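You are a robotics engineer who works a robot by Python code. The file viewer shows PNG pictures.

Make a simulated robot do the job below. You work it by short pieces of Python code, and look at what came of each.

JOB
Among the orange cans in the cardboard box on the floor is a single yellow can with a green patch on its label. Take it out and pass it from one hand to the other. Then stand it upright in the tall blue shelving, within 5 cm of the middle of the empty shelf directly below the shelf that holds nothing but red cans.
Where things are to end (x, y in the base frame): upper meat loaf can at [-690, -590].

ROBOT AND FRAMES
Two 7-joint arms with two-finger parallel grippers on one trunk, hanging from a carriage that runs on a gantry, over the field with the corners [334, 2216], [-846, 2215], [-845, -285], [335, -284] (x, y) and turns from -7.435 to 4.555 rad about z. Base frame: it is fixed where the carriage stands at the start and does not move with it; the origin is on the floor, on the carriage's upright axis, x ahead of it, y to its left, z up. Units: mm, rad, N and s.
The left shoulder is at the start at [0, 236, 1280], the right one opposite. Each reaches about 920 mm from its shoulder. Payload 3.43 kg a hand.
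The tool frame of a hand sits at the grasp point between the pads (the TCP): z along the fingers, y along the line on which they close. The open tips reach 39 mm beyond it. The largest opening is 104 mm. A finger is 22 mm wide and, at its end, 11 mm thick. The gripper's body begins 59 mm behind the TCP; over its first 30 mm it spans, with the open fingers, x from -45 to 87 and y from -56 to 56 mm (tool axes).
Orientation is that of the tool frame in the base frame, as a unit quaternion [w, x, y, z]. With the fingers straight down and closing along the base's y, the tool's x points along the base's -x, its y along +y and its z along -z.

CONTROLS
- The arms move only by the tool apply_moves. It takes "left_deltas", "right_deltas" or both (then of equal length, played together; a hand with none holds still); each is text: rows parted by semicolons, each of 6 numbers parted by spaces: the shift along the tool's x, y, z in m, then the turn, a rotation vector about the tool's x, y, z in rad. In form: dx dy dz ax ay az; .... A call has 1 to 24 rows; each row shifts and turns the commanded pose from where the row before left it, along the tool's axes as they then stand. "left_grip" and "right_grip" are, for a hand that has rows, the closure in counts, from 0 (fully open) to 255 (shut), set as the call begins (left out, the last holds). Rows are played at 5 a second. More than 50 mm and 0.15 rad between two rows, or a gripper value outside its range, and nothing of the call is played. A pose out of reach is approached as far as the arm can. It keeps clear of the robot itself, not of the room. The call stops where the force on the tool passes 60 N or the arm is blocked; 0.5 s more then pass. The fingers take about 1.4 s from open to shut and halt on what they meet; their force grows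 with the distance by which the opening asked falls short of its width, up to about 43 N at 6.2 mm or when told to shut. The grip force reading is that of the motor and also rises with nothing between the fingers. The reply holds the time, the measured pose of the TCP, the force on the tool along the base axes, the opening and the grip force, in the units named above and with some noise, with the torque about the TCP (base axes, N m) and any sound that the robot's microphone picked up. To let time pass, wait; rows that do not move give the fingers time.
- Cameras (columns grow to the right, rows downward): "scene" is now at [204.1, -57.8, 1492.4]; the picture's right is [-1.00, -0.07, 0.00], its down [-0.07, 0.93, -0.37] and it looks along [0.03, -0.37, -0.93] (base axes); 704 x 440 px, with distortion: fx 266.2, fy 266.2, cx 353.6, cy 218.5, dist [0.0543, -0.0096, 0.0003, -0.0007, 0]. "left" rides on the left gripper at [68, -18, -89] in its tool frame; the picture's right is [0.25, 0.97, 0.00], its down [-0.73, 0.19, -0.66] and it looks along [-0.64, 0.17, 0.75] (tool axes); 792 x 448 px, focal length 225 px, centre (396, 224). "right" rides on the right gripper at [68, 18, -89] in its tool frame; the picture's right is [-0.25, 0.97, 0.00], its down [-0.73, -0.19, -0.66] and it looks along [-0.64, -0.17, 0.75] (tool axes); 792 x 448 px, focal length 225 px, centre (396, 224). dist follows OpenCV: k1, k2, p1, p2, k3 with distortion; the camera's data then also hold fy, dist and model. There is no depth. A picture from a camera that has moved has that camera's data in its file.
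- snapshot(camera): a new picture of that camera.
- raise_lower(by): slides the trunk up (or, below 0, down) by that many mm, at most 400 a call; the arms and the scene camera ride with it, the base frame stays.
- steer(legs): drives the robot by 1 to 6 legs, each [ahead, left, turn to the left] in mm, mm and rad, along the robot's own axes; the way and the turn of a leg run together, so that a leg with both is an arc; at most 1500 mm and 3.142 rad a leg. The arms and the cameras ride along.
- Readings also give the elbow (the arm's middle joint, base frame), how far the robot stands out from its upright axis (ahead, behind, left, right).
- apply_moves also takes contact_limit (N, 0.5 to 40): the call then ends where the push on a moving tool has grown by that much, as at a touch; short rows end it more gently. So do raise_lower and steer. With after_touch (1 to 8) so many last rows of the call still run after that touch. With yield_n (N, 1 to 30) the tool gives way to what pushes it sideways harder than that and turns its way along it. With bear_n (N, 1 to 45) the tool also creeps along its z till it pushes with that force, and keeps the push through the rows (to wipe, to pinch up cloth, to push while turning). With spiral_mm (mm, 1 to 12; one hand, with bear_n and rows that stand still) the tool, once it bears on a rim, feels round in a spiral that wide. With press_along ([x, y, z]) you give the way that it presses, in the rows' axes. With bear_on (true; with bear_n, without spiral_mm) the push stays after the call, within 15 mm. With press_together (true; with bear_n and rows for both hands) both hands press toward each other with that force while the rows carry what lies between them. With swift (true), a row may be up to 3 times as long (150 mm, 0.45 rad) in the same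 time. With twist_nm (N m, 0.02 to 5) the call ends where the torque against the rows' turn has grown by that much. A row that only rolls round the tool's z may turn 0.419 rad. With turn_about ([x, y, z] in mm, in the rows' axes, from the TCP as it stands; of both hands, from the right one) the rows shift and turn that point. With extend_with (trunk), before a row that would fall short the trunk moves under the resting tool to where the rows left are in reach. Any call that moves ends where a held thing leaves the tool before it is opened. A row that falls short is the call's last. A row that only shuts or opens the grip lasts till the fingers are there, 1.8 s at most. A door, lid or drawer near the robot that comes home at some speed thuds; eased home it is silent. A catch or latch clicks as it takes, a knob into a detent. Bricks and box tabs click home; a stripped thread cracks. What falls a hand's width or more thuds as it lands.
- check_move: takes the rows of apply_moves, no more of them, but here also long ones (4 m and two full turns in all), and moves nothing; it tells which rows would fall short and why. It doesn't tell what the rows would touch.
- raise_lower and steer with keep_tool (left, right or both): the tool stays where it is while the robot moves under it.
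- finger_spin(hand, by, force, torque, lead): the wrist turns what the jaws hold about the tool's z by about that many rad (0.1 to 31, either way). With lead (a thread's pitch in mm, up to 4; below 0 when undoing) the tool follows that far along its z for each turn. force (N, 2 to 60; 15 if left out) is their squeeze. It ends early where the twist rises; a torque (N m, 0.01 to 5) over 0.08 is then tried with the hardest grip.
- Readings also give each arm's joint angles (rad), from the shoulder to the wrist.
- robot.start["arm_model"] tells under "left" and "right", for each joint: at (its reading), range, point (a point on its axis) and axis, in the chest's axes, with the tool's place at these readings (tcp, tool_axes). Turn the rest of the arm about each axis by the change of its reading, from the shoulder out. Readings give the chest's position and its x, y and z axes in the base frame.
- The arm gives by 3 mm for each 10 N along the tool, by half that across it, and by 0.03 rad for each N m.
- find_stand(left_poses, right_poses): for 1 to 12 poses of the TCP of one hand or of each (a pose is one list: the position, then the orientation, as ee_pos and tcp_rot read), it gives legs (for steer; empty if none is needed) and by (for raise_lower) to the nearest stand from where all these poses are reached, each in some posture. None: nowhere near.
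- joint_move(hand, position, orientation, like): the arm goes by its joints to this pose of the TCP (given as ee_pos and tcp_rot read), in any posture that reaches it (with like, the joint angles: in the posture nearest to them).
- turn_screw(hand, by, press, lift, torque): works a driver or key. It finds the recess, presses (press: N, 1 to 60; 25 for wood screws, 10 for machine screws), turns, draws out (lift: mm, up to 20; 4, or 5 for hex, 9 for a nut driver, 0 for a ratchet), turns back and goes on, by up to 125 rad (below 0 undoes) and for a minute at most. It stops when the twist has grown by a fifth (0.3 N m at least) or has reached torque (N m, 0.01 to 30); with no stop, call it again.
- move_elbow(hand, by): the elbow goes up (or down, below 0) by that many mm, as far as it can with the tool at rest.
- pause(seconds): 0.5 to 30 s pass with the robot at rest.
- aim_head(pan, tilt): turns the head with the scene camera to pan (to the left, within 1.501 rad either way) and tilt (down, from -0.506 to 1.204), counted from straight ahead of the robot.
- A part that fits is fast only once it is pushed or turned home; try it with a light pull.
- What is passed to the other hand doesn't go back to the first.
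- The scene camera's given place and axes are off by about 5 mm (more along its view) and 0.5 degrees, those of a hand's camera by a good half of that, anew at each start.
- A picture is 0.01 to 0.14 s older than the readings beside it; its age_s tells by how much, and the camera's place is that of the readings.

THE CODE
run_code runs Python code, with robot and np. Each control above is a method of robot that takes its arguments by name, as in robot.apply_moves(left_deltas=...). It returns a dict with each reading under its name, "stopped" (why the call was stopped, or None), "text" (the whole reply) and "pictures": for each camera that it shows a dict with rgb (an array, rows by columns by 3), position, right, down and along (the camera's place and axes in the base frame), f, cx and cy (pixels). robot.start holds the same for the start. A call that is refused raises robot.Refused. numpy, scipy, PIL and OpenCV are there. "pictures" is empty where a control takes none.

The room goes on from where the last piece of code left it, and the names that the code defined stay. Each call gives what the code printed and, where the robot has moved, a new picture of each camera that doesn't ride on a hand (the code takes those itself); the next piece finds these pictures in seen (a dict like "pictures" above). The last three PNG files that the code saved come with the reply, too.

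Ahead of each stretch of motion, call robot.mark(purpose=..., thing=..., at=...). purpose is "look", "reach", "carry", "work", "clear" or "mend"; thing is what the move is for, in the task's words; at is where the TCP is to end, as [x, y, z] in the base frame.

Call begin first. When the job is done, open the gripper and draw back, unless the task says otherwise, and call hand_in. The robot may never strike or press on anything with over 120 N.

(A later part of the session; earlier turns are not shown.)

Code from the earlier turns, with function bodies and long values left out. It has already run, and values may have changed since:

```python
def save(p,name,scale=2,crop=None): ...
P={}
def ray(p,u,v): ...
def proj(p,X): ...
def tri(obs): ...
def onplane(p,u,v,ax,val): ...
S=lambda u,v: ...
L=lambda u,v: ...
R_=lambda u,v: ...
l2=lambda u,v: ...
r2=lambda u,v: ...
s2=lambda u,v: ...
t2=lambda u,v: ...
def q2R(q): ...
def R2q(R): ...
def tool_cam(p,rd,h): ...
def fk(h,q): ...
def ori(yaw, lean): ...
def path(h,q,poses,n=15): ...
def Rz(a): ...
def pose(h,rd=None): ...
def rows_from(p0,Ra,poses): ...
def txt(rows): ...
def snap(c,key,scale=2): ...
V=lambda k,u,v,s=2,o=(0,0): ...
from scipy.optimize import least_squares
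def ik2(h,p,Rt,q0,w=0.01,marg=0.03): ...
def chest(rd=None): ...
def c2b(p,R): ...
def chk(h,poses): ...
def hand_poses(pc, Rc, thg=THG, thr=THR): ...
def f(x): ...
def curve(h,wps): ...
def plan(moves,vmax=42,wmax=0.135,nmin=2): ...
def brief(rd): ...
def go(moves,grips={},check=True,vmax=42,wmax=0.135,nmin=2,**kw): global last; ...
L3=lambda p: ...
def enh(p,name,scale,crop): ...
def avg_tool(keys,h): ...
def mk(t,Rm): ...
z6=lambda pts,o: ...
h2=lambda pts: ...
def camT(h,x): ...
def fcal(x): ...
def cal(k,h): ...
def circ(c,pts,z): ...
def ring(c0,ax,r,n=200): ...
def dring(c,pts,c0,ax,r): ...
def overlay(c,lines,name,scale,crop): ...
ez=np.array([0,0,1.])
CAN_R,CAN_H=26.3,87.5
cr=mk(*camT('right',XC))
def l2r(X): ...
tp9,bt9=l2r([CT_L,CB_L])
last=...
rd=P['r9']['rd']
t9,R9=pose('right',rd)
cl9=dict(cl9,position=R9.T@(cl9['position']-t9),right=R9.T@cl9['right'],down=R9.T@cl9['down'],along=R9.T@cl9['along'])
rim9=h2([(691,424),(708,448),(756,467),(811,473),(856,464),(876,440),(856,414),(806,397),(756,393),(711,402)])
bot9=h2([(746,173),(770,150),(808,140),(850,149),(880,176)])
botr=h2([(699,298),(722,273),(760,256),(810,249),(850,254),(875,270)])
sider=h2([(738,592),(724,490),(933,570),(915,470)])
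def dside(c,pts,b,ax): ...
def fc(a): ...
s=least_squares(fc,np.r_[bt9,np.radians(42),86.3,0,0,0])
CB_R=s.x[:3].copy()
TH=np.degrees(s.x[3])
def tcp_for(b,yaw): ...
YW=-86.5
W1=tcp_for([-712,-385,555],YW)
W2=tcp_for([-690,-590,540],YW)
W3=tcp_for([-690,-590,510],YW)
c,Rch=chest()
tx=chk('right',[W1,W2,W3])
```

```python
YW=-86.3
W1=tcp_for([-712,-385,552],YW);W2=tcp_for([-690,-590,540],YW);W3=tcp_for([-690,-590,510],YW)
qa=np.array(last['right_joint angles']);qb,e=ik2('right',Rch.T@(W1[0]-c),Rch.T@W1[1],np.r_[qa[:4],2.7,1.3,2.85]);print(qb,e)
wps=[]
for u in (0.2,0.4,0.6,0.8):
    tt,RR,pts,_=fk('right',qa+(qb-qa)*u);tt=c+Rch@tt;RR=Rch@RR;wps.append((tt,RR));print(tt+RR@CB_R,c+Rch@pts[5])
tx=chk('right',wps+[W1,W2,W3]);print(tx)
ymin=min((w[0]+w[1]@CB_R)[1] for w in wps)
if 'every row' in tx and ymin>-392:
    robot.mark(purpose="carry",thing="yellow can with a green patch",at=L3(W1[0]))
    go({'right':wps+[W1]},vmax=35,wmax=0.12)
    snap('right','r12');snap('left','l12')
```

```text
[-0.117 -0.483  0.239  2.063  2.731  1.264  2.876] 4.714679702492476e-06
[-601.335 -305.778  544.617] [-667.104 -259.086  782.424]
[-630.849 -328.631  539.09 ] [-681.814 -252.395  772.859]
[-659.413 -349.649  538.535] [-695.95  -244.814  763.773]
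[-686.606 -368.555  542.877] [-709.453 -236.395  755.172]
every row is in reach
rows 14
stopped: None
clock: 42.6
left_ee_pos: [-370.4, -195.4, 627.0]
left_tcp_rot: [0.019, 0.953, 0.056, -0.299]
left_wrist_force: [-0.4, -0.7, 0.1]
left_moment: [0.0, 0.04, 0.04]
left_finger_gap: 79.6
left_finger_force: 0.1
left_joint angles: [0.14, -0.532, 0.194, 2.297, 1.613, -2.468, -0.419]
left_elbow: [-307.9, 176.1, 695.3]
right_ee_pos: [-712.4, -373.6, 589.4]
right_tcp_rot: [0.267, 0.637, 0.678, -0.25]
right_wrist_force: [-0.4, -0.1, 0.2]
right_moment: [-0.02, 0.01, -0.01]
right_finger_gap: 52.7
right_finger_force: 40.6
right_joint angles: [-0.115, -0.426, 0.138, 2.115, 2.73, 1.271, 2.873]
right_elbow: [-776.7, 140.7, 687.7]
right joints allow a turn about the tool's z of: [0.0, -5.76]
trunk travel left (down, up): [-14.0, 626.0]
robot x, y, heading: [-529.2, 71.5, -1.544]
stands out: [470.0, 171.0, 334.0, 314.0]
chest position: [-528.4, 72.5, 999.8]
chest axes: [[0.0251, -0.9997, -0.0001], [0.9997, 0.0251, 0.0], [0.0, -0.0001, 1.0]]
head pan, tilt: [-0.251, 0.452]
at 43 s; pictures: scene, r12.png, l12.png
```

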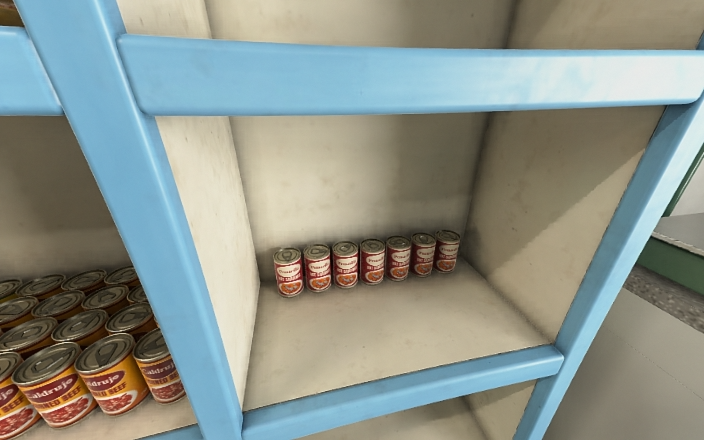

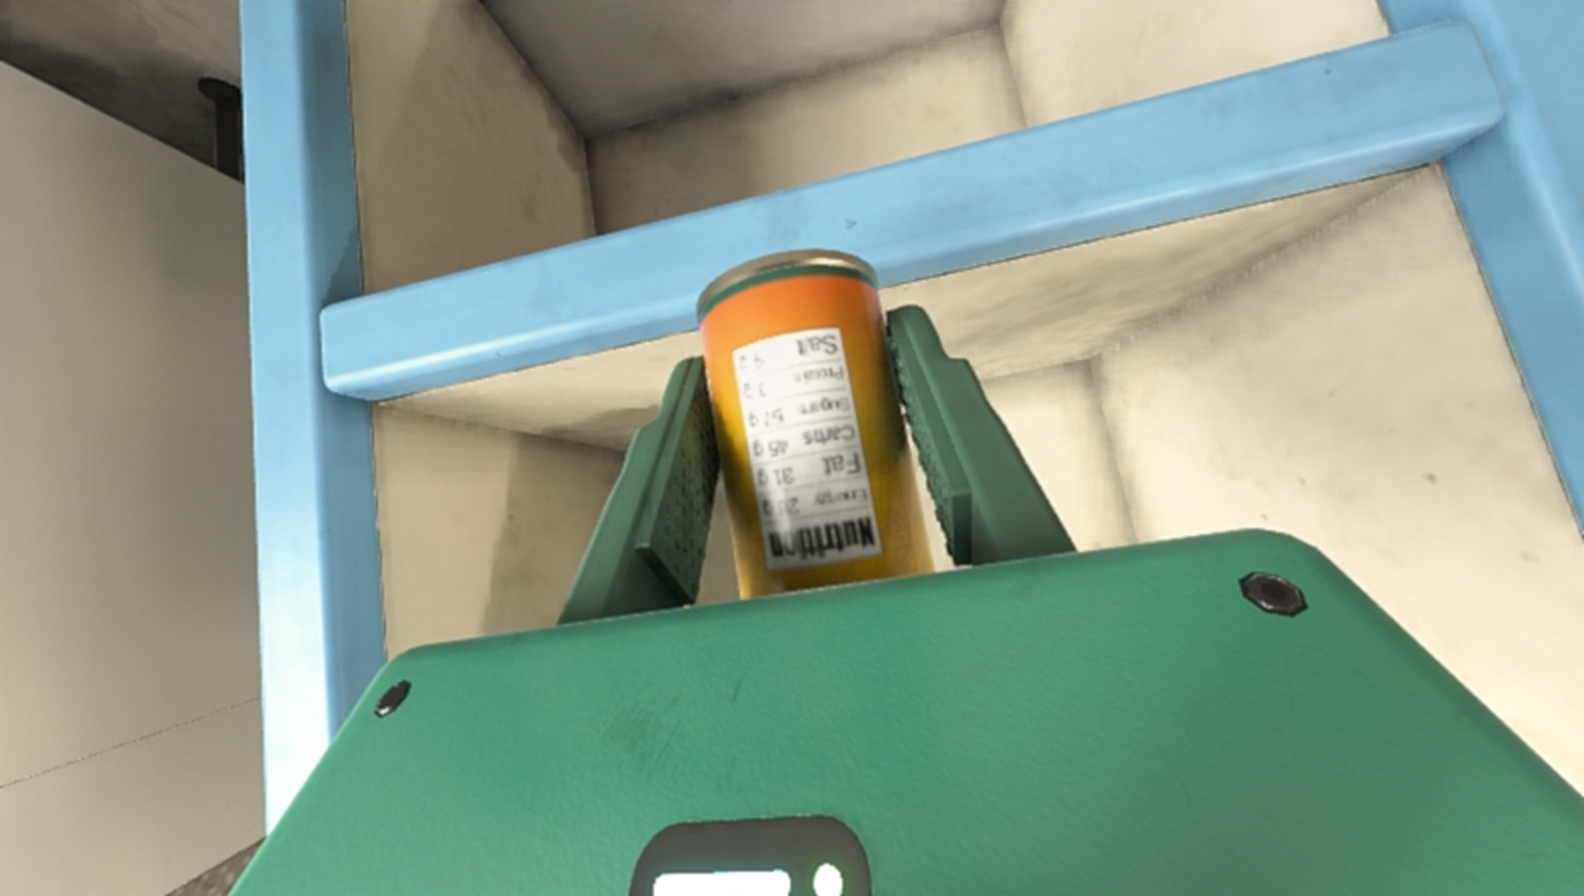

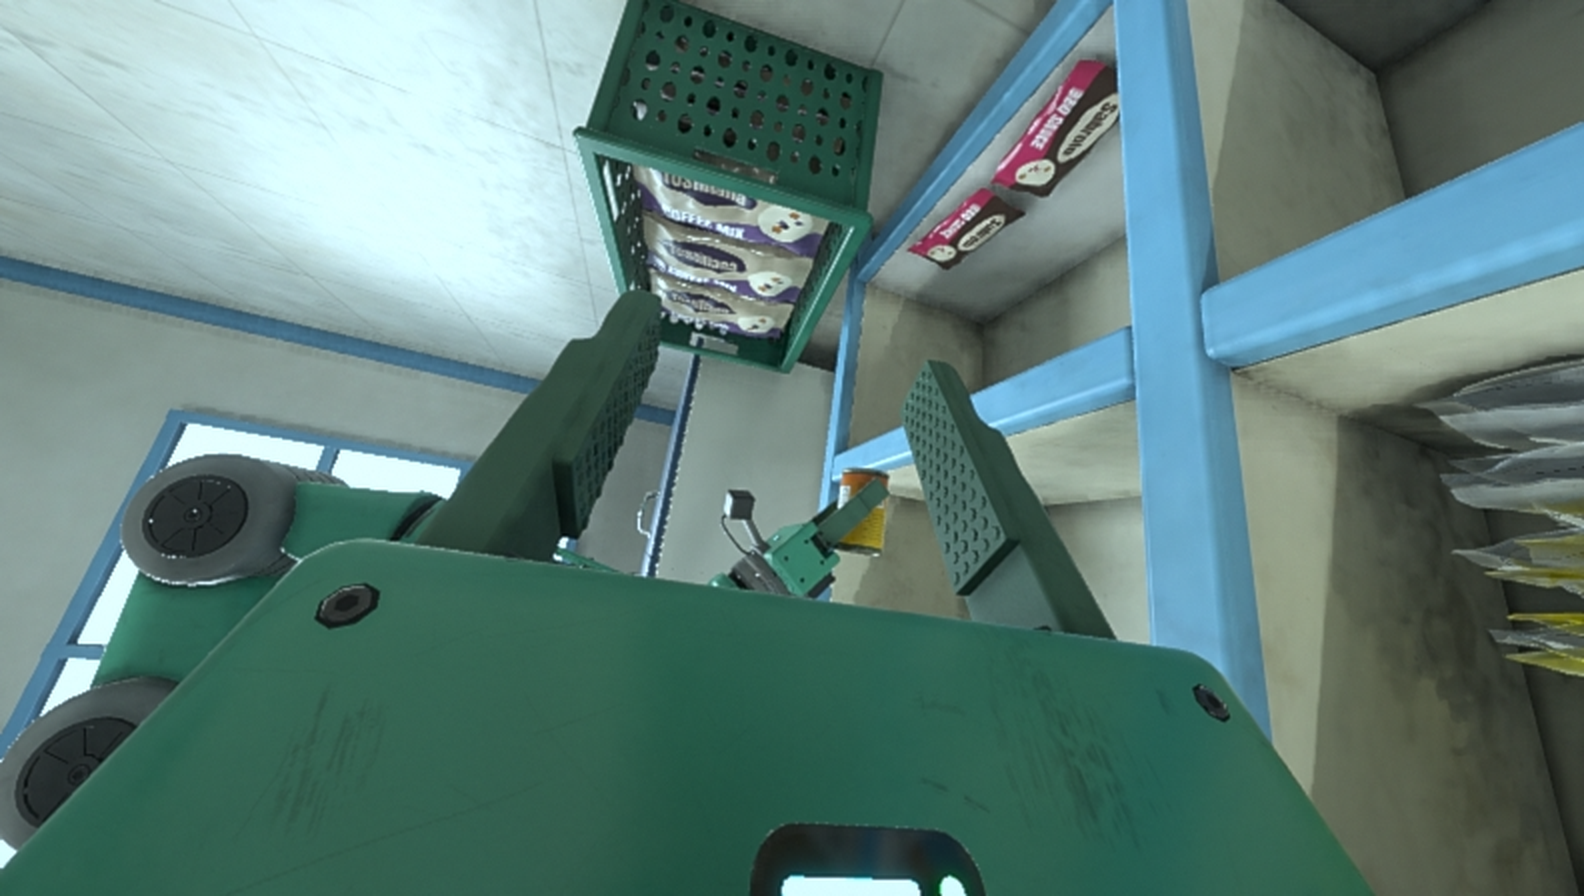

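```python
P['cr12']=cal('r12','right');P['cl12']=cal('l12','left')
print('far',tri([V('cr12',372,402),V('s4a',1013,445)]),'near',tri([V('cr12',1440,160),V('s4a',664,436)]))
print('edge',[onplane(*V('cr12',u,v),1,-452).round(1) for u,v in ((372,402),(680,332),(900,284),(1440,160))])
print('back corner',onplane(*V('cr12',1092,361),0,-452),onplane(*V('cr12',1092,361),1,-725))
t,R=pose('right');b=t+R@CB_R;ax=R@[-np.sin(np.radians(TH)),0,-np.cos(np.radians(TH))];print(b,ax)
print('cam lowest',onplane(*V('cl12',740,490),0,-712))
overlay(P['cl12'],[ring(b,ax,CAN_R),ring(b+86*ax,ax,CAN_R)],'a.png',12,(395,222,465,292))
```

```text
far (array([-930.342, -455.226,  522.203]), array([1.846, 1.846])) near (array([-455.058, -455.577,  521.619]), array([0.95, 0.95]))
edge [array([-923.8, -452. ,  524. ]), array([-765.3, -452. ,  523.8]), array([-666.3, -452. ,  524.6]), array([-461.1, -452. ,  523.8])]
back corner [-452.    -718.624  525.499] [-448.469 -725.     524.347]
[-711.582 -385.909  551.636] [-0.001  0.001  1.   ]
cam lowest [-712.    -250.615  592.453]
at 43 s; pictures: a.png
```

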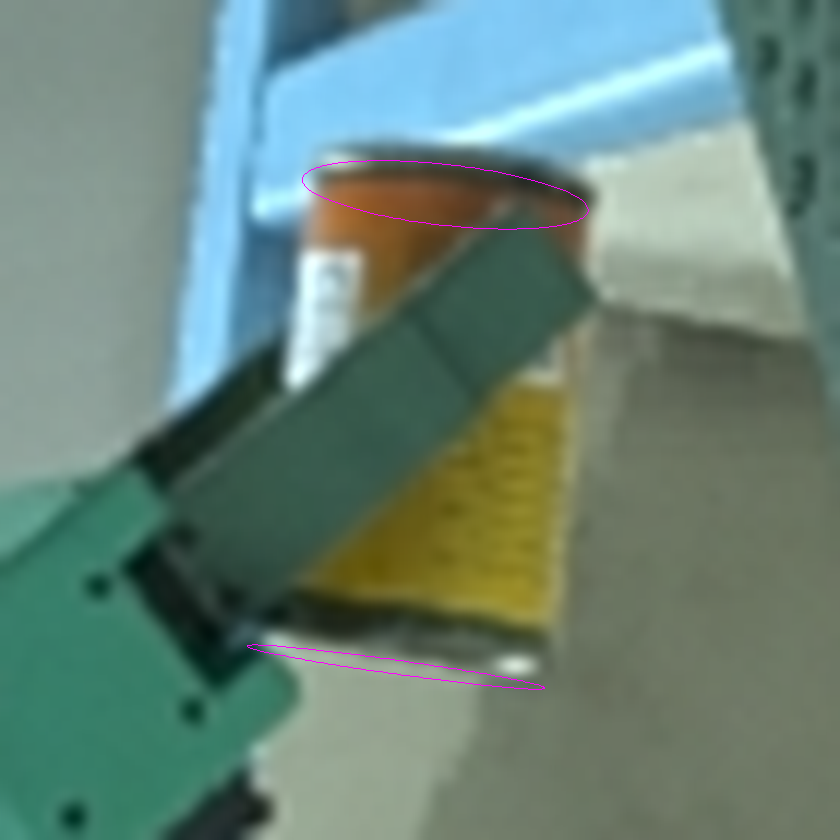

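```python
Wa=tcp_for([-696,-535,543],YW);Wb=tcp_for([-690,-590,534],YW);Wc=tcp_for([-690,-590,523],YW)
robot.mark(purpose="carry",thing="yellow can with a green patch",at=L3(Wc[0]))
if go({'right':[Wa,Wb]},vmax=30):
    t,R=pose('right');print('bottom',t+R@CB_R)
    d=R.T@[0,0,-0.002]
    last=robot.apply_moves(right_deltas=txt([np.r_[d,0,0,0]]*9),contact_limit=4);brief(last)
    t,R=pose('right');print('bottom',t+R@CB_R,R@[-np.sin(np.radians(TH)),0,-np.cos(np.radians(TH))])
snap('right','r13');snap('left','l13')
```

```text
rows 9
stopped: None
clock: 45.6
left_ee_pos: [-370.4, -195.4, 627.0]
left_tcp_rot: [0.019, 0.953, 0.056, -0.299]
left_wrist_force: [0.1, -0.1, -0.1]
left_moment: [-0.01, 0.02, -0.02]
left_finger_gap: 79.6
left_finger_force: 0.0
left_joint angles: [0.14, -0.532, 0.194, 2.297, 1.613, -2.468, -0.419]
left_elbow: [-307.9, 176.1, 695.3]
right_ee_pos: [-690.8, -578.4, 572.8]
right_tcp_rot: [0.267, 0.636, 0.679, -0.249]
right_wrist_force: [0.1, 0.2, -0.2]
right_moment: [0.03, 0.0, -0.01]
right_finger_gap: 52.7
right_finger_force: 40.6
right_joint angles: [-0.101, 0.236, 0.096, 1.414, 2.772, 1.169, 2.894]
right_elbow: [-744.8, -56.8, 700.8]
right joints allow a turn about the tool's z of: [0.0, -5.76]
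trunk travel left (down, up): [-14.0, 626.0]
robot x, y, heading: [-529.2, 71.5, -1.544]
stands out: [676.0, 171.0, 334.0, 314.0]
chest position: [-528.4, 72.5, 999.8]
chest axes: [[0.0251, -0.9997, -0.0002], [0.9997, 0.0251, 0.0], [0.0, -0.0002, 1.0]]
head pan, tilt: [-0.251, 0.452]
bottom [-689.934 -590.656  535.02 ]
stopped: stopped in row 9 (right hand): the force on the tool changed by as much as was asked; the commanded pose now lies on the row's line, as far along as the tool got
clock: 48.1
left_ee_pos: [-370.4, -195.6, 627.0]
left_tcp_rot: [0.019, 0.953, 0.056, -0.299]
left_wrist_force: [-0.3, -0.4, 0.4]
left_moment: [0.05, 0.0, 0.0]
left_finger_gap: 79.6
left_finger_force: 0.1
left_joint angles: [0.14, -0.532, 0.194, 2.297, 1.613, -2.47, -0.417]
left_elbow: [-307.9, 176.1, 695.3]
right_ee_pos: [-690.8, -578.3, 559.9]
right_tcp_rot: [0.267, 0.636, 0.68, -0.25]
right_wrist_force: [0.0, 0.5, 0.9]
right_moment: [0.04, 0.02, 0.0]
right_finger_gap: 52.7
right_finger_force: 40.4
right_joint angles: [-0.099, 0.237, 0.082, 1.389, 2.786, 1.127, 2.908]
right_elbow: [-747.2, -59.2, 704.8]
right joints allow a turn about the tool's z of: [0.0, -5.934]
trunk travel left (down, up): [-14.0, 626.0]
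robot x, y, heading: [-529.2, 71.5, -1.544]
stands out: [676.0, 170.0, 334.0, 314.0]
chest position: [-528.4, 72.3, 999.7]
chest axes: [[0.0251, -0.9997, 0.0], [0.9997, 0.0251, 0.0], [0.0, 0.0, 1.0]]
head pan, tilt: [-0.251, 0.452]
stopped in row 9 (right hand): the force on the tool changed by as much as was asked; the commanded pose now lies on the row's line, as far along as the tool got
bottom [-689.993 -590.588  522.129] [0.    0.001 1.   ]
at 48 s; pictures: scene, r13.png, l13.png
```

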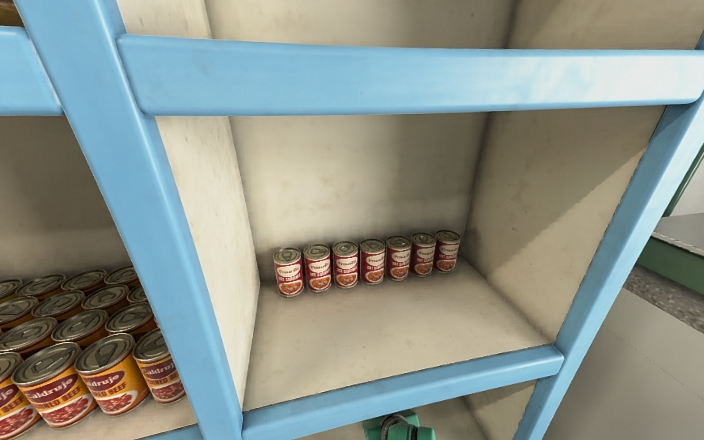

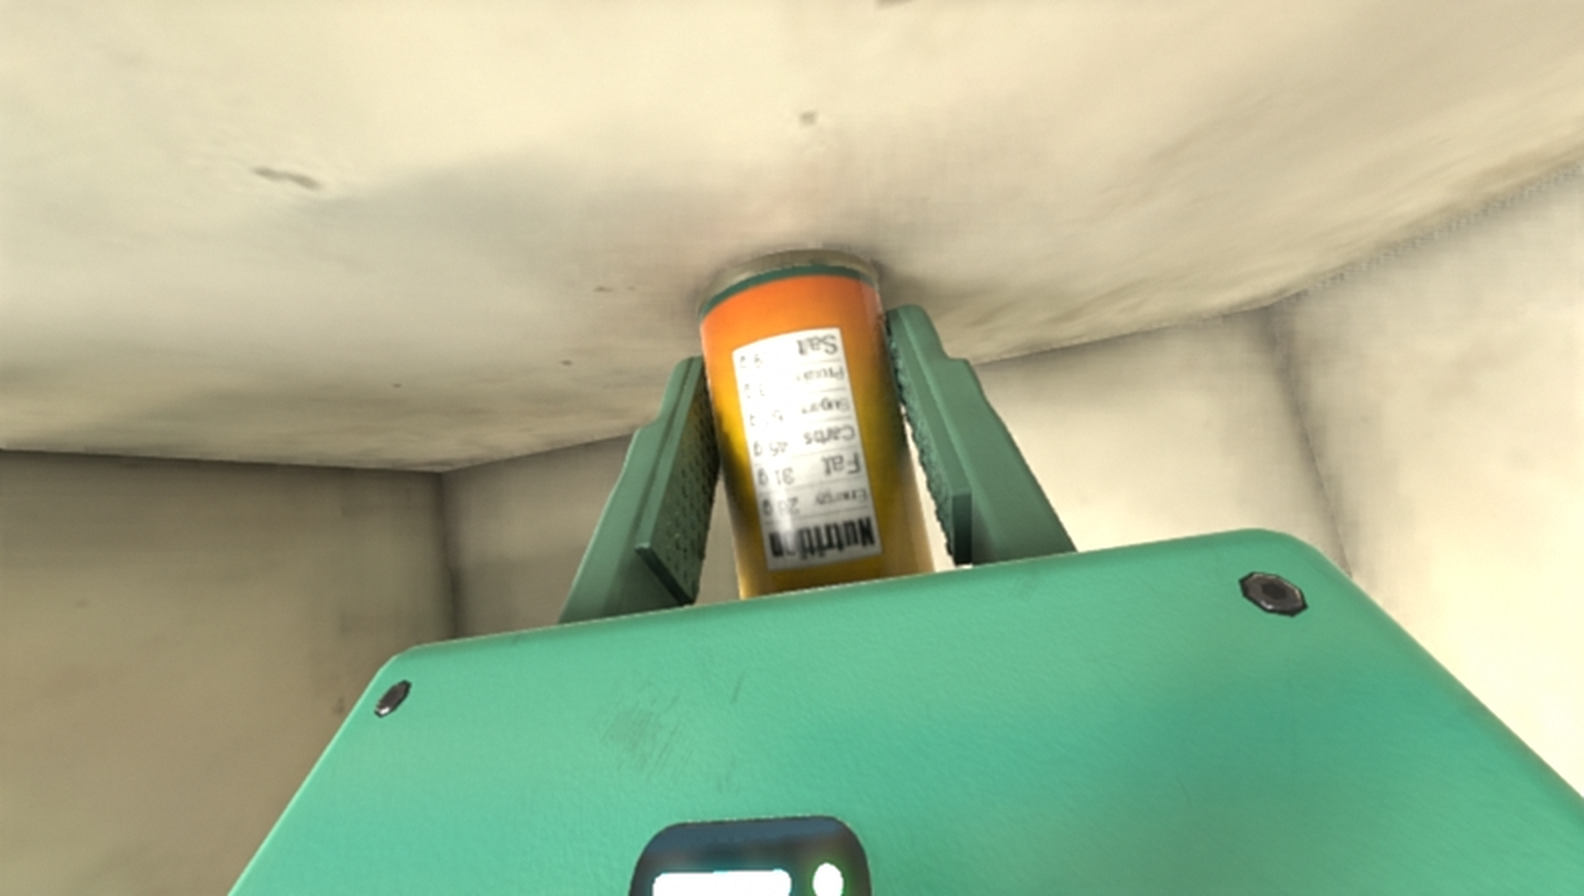

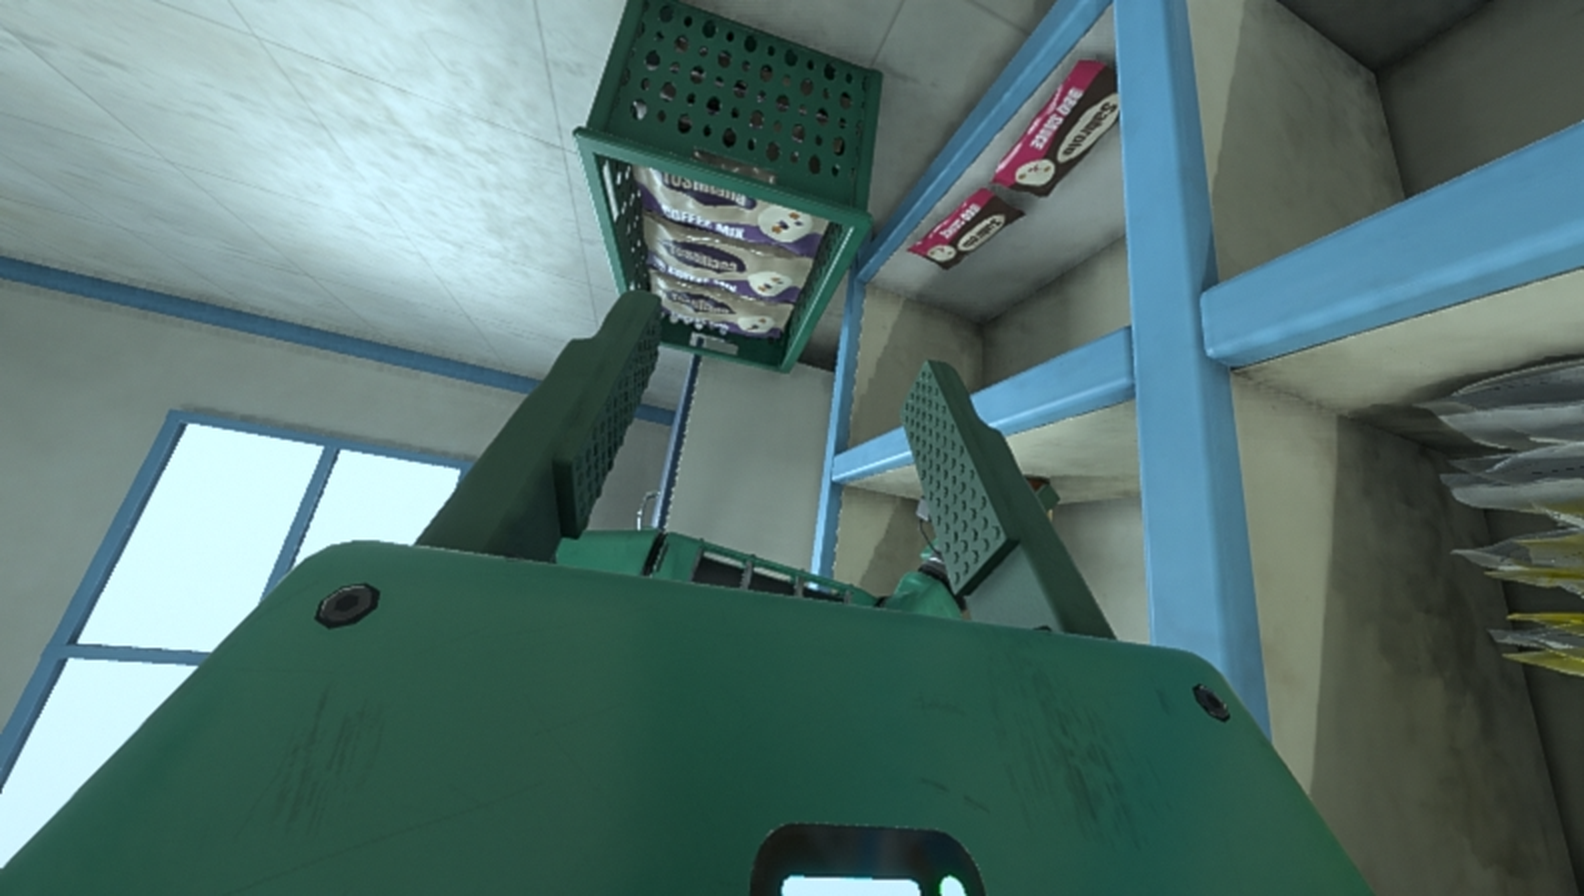

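```python
t,R=pose('right');back=-np.r_[R[:2,2],0];back/=np.linalg.norm(back)
pend=t+back*250+[0,0,35]
robot.mark(purpose="clear",thing="yellow can with a green patch",at=L3(pend))
last=robot.apply_moves(right_deltas="0 0 0 0 0 0",right_grip=60);print(last['stopped'],last['right_finger_gap'],last['right_wrist_force'])
if last['right_finger_gap']>72:
    go({'right':[(t+back*50+[0,0,14],R),(pend,R)]},grips={'right':0},vmax=35)
snap('right','r14');snap('left','l14')
```

```text
None 79.7 [-0.4, -0.4, 0.5]
rows 9
stopped: None
clock: 52.1
left_ee_pos: [-370.4, -195.6, 627.0]
left_tcp_rot: [0.019, 0.953, 0.056, -0.299]
left_wrist_force: [-0.5, 0.0, 0.9]
left_moment: [0.01, 0.02, 0.03]
left_finger_gap: 79.6
left_finger_force: 0.0
left_joint angles: [0.14, -0.532, 0.194, 2.297, 1.613, -2.47, -0.417]
left_elbow: [-307.9, 176.1, 695.3]
right_ee_pos: [-708.1, -328.9, 593.4]
right_tcp_rot: [0.267, 0.636, 0.68, -0.25]
right_wrist_force: [-0.8, 0.2, 0.1]
right_moment: [0.01, -0.01, 0.01]
right_finger_gap: 103.6
right_finger_force: 0.1
right_joint angles: [-0.161, -0.588, 0.166, 2.218, 2.705, 1.239, 2.934]
right_elbow: [-788.0, 183.9, 702.0]
right joints allow a turn about the tool's z of: [0.0, -5.934]
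trunk travel left (down, up): [-14.0, 626.0]
robot x, y, heading: [-529.2, 71.5, -1.544]
stands out: [433.0, 187.0, 334.0, 317.0]
chest position: [-528.5, 72.4, 999.8]
chest axes: [[0.0251, -0.9997, -0.0001], [0.9997, 0.0251, 0.0], [0.0, -0.0001, 1.0]]
head pan, tilt: [-0.251, 0.452]
at 52 s; pictures: scene, r14.png, l14.png
```

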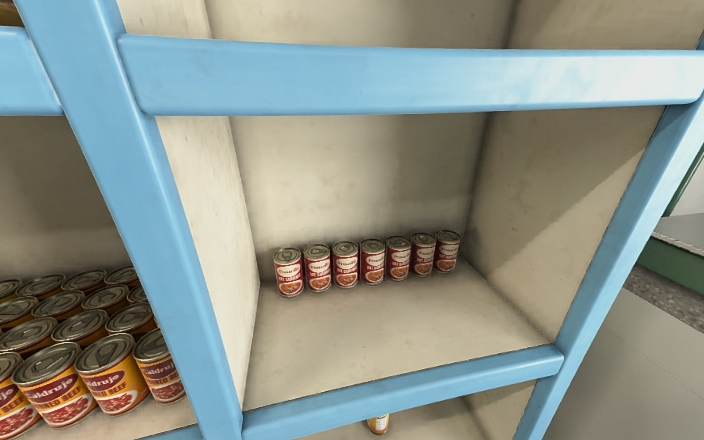

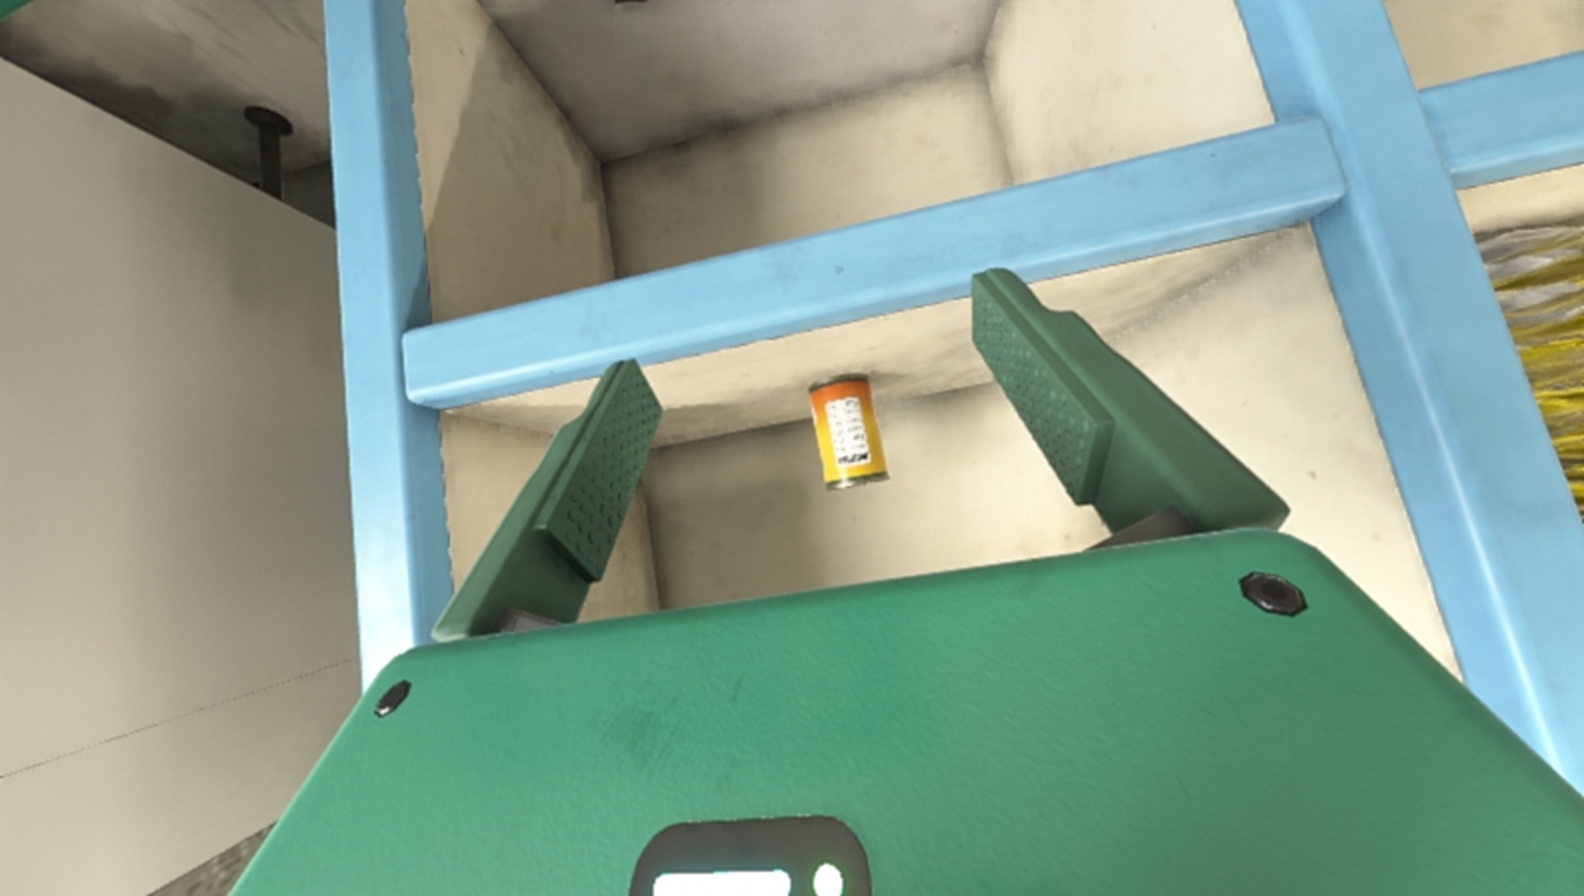

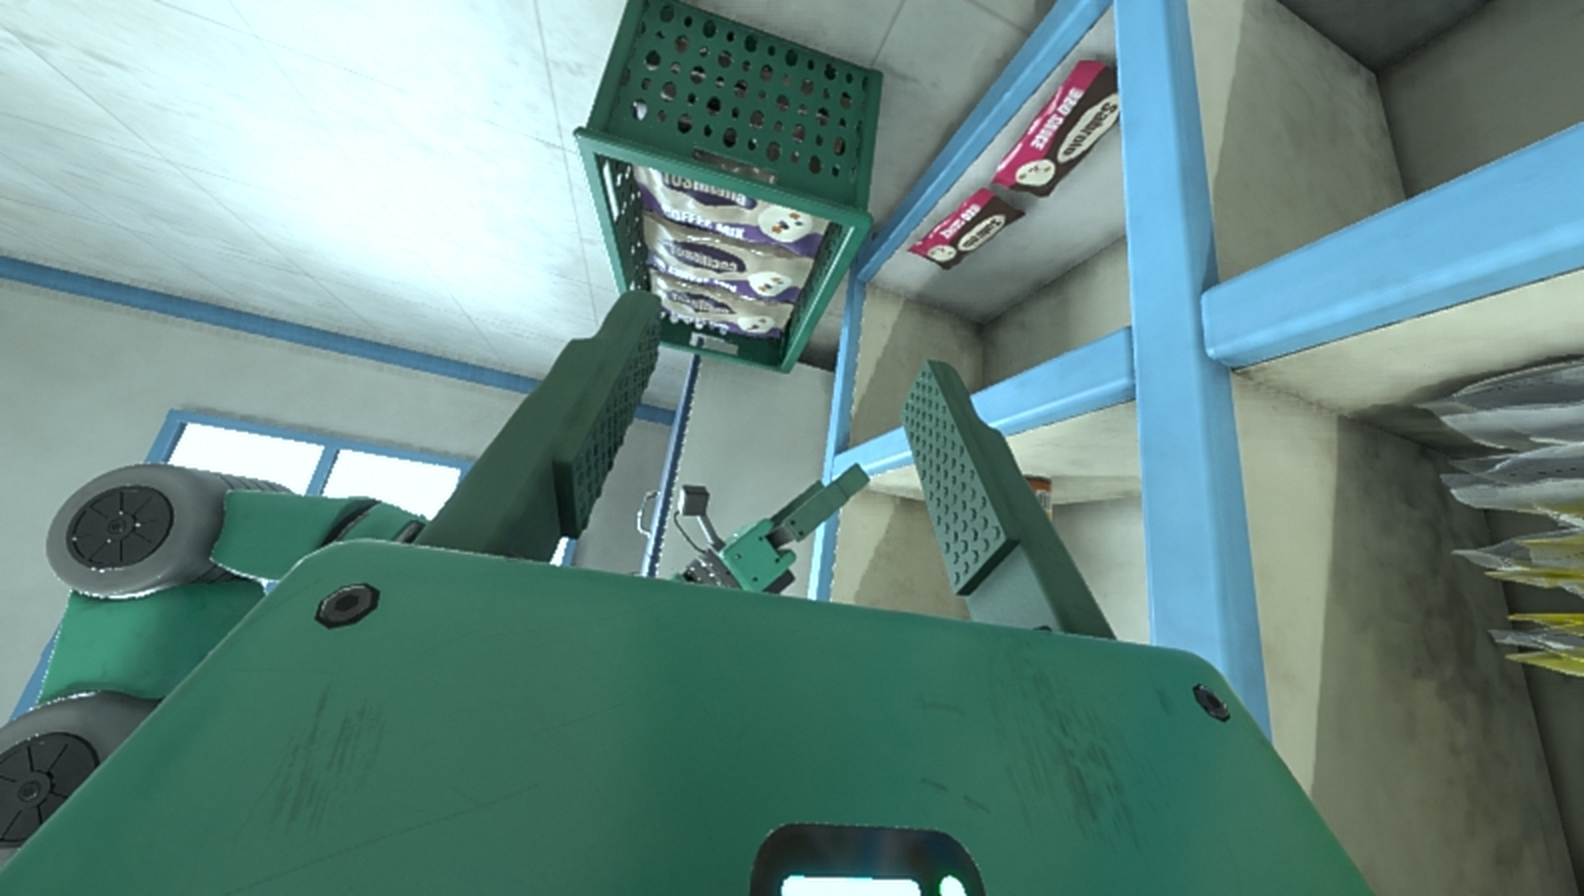

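```python
tg=np.array([-690,-590,522.]);ls=[ring(tg,ez,CAN_R),ring(tg+86*ez,ez,CAN_R)]
overlay(cal('r14','right'),ls,'a.png',8,(380,170,470,260))
sc=robot.snapshot(camera='scene')['pictures']['scene']
overlay(sc,ls,'b.png',10,(340,390,420,440))
c13=cal('r13','right');print('back corners',onplane(c13,221,235.5,2,522),onplane(c13,634,153,2,522))
```

```text
back corners [-925.158 -716.784  522.   ] [-453.225 -719.225  522.   ]
at 52 s; pictures: a.png, b.png
```

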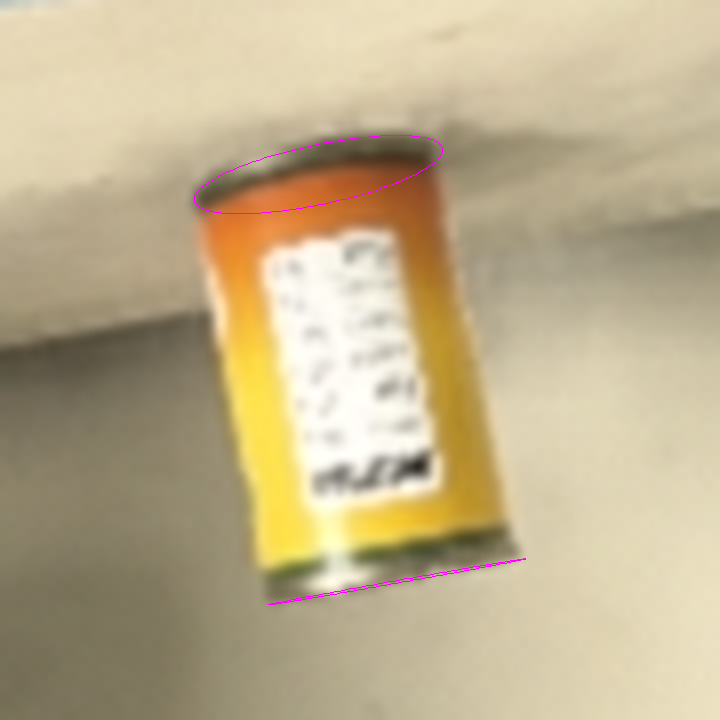

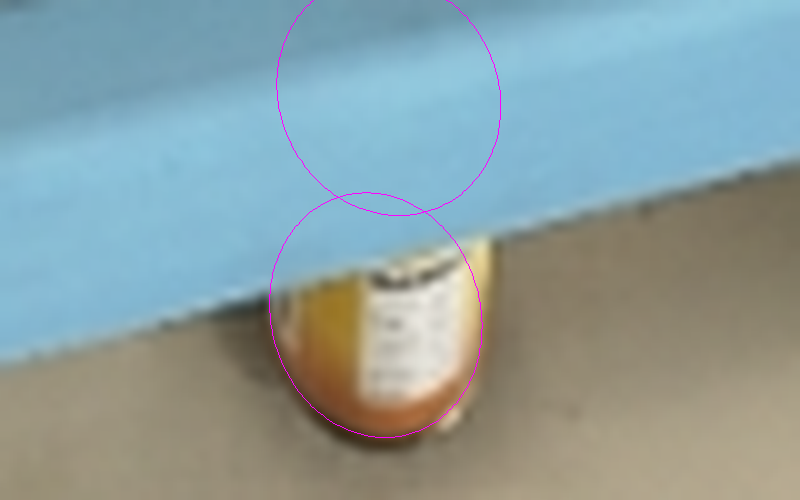

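Request:
hand_in()

```text
Handed in.
```

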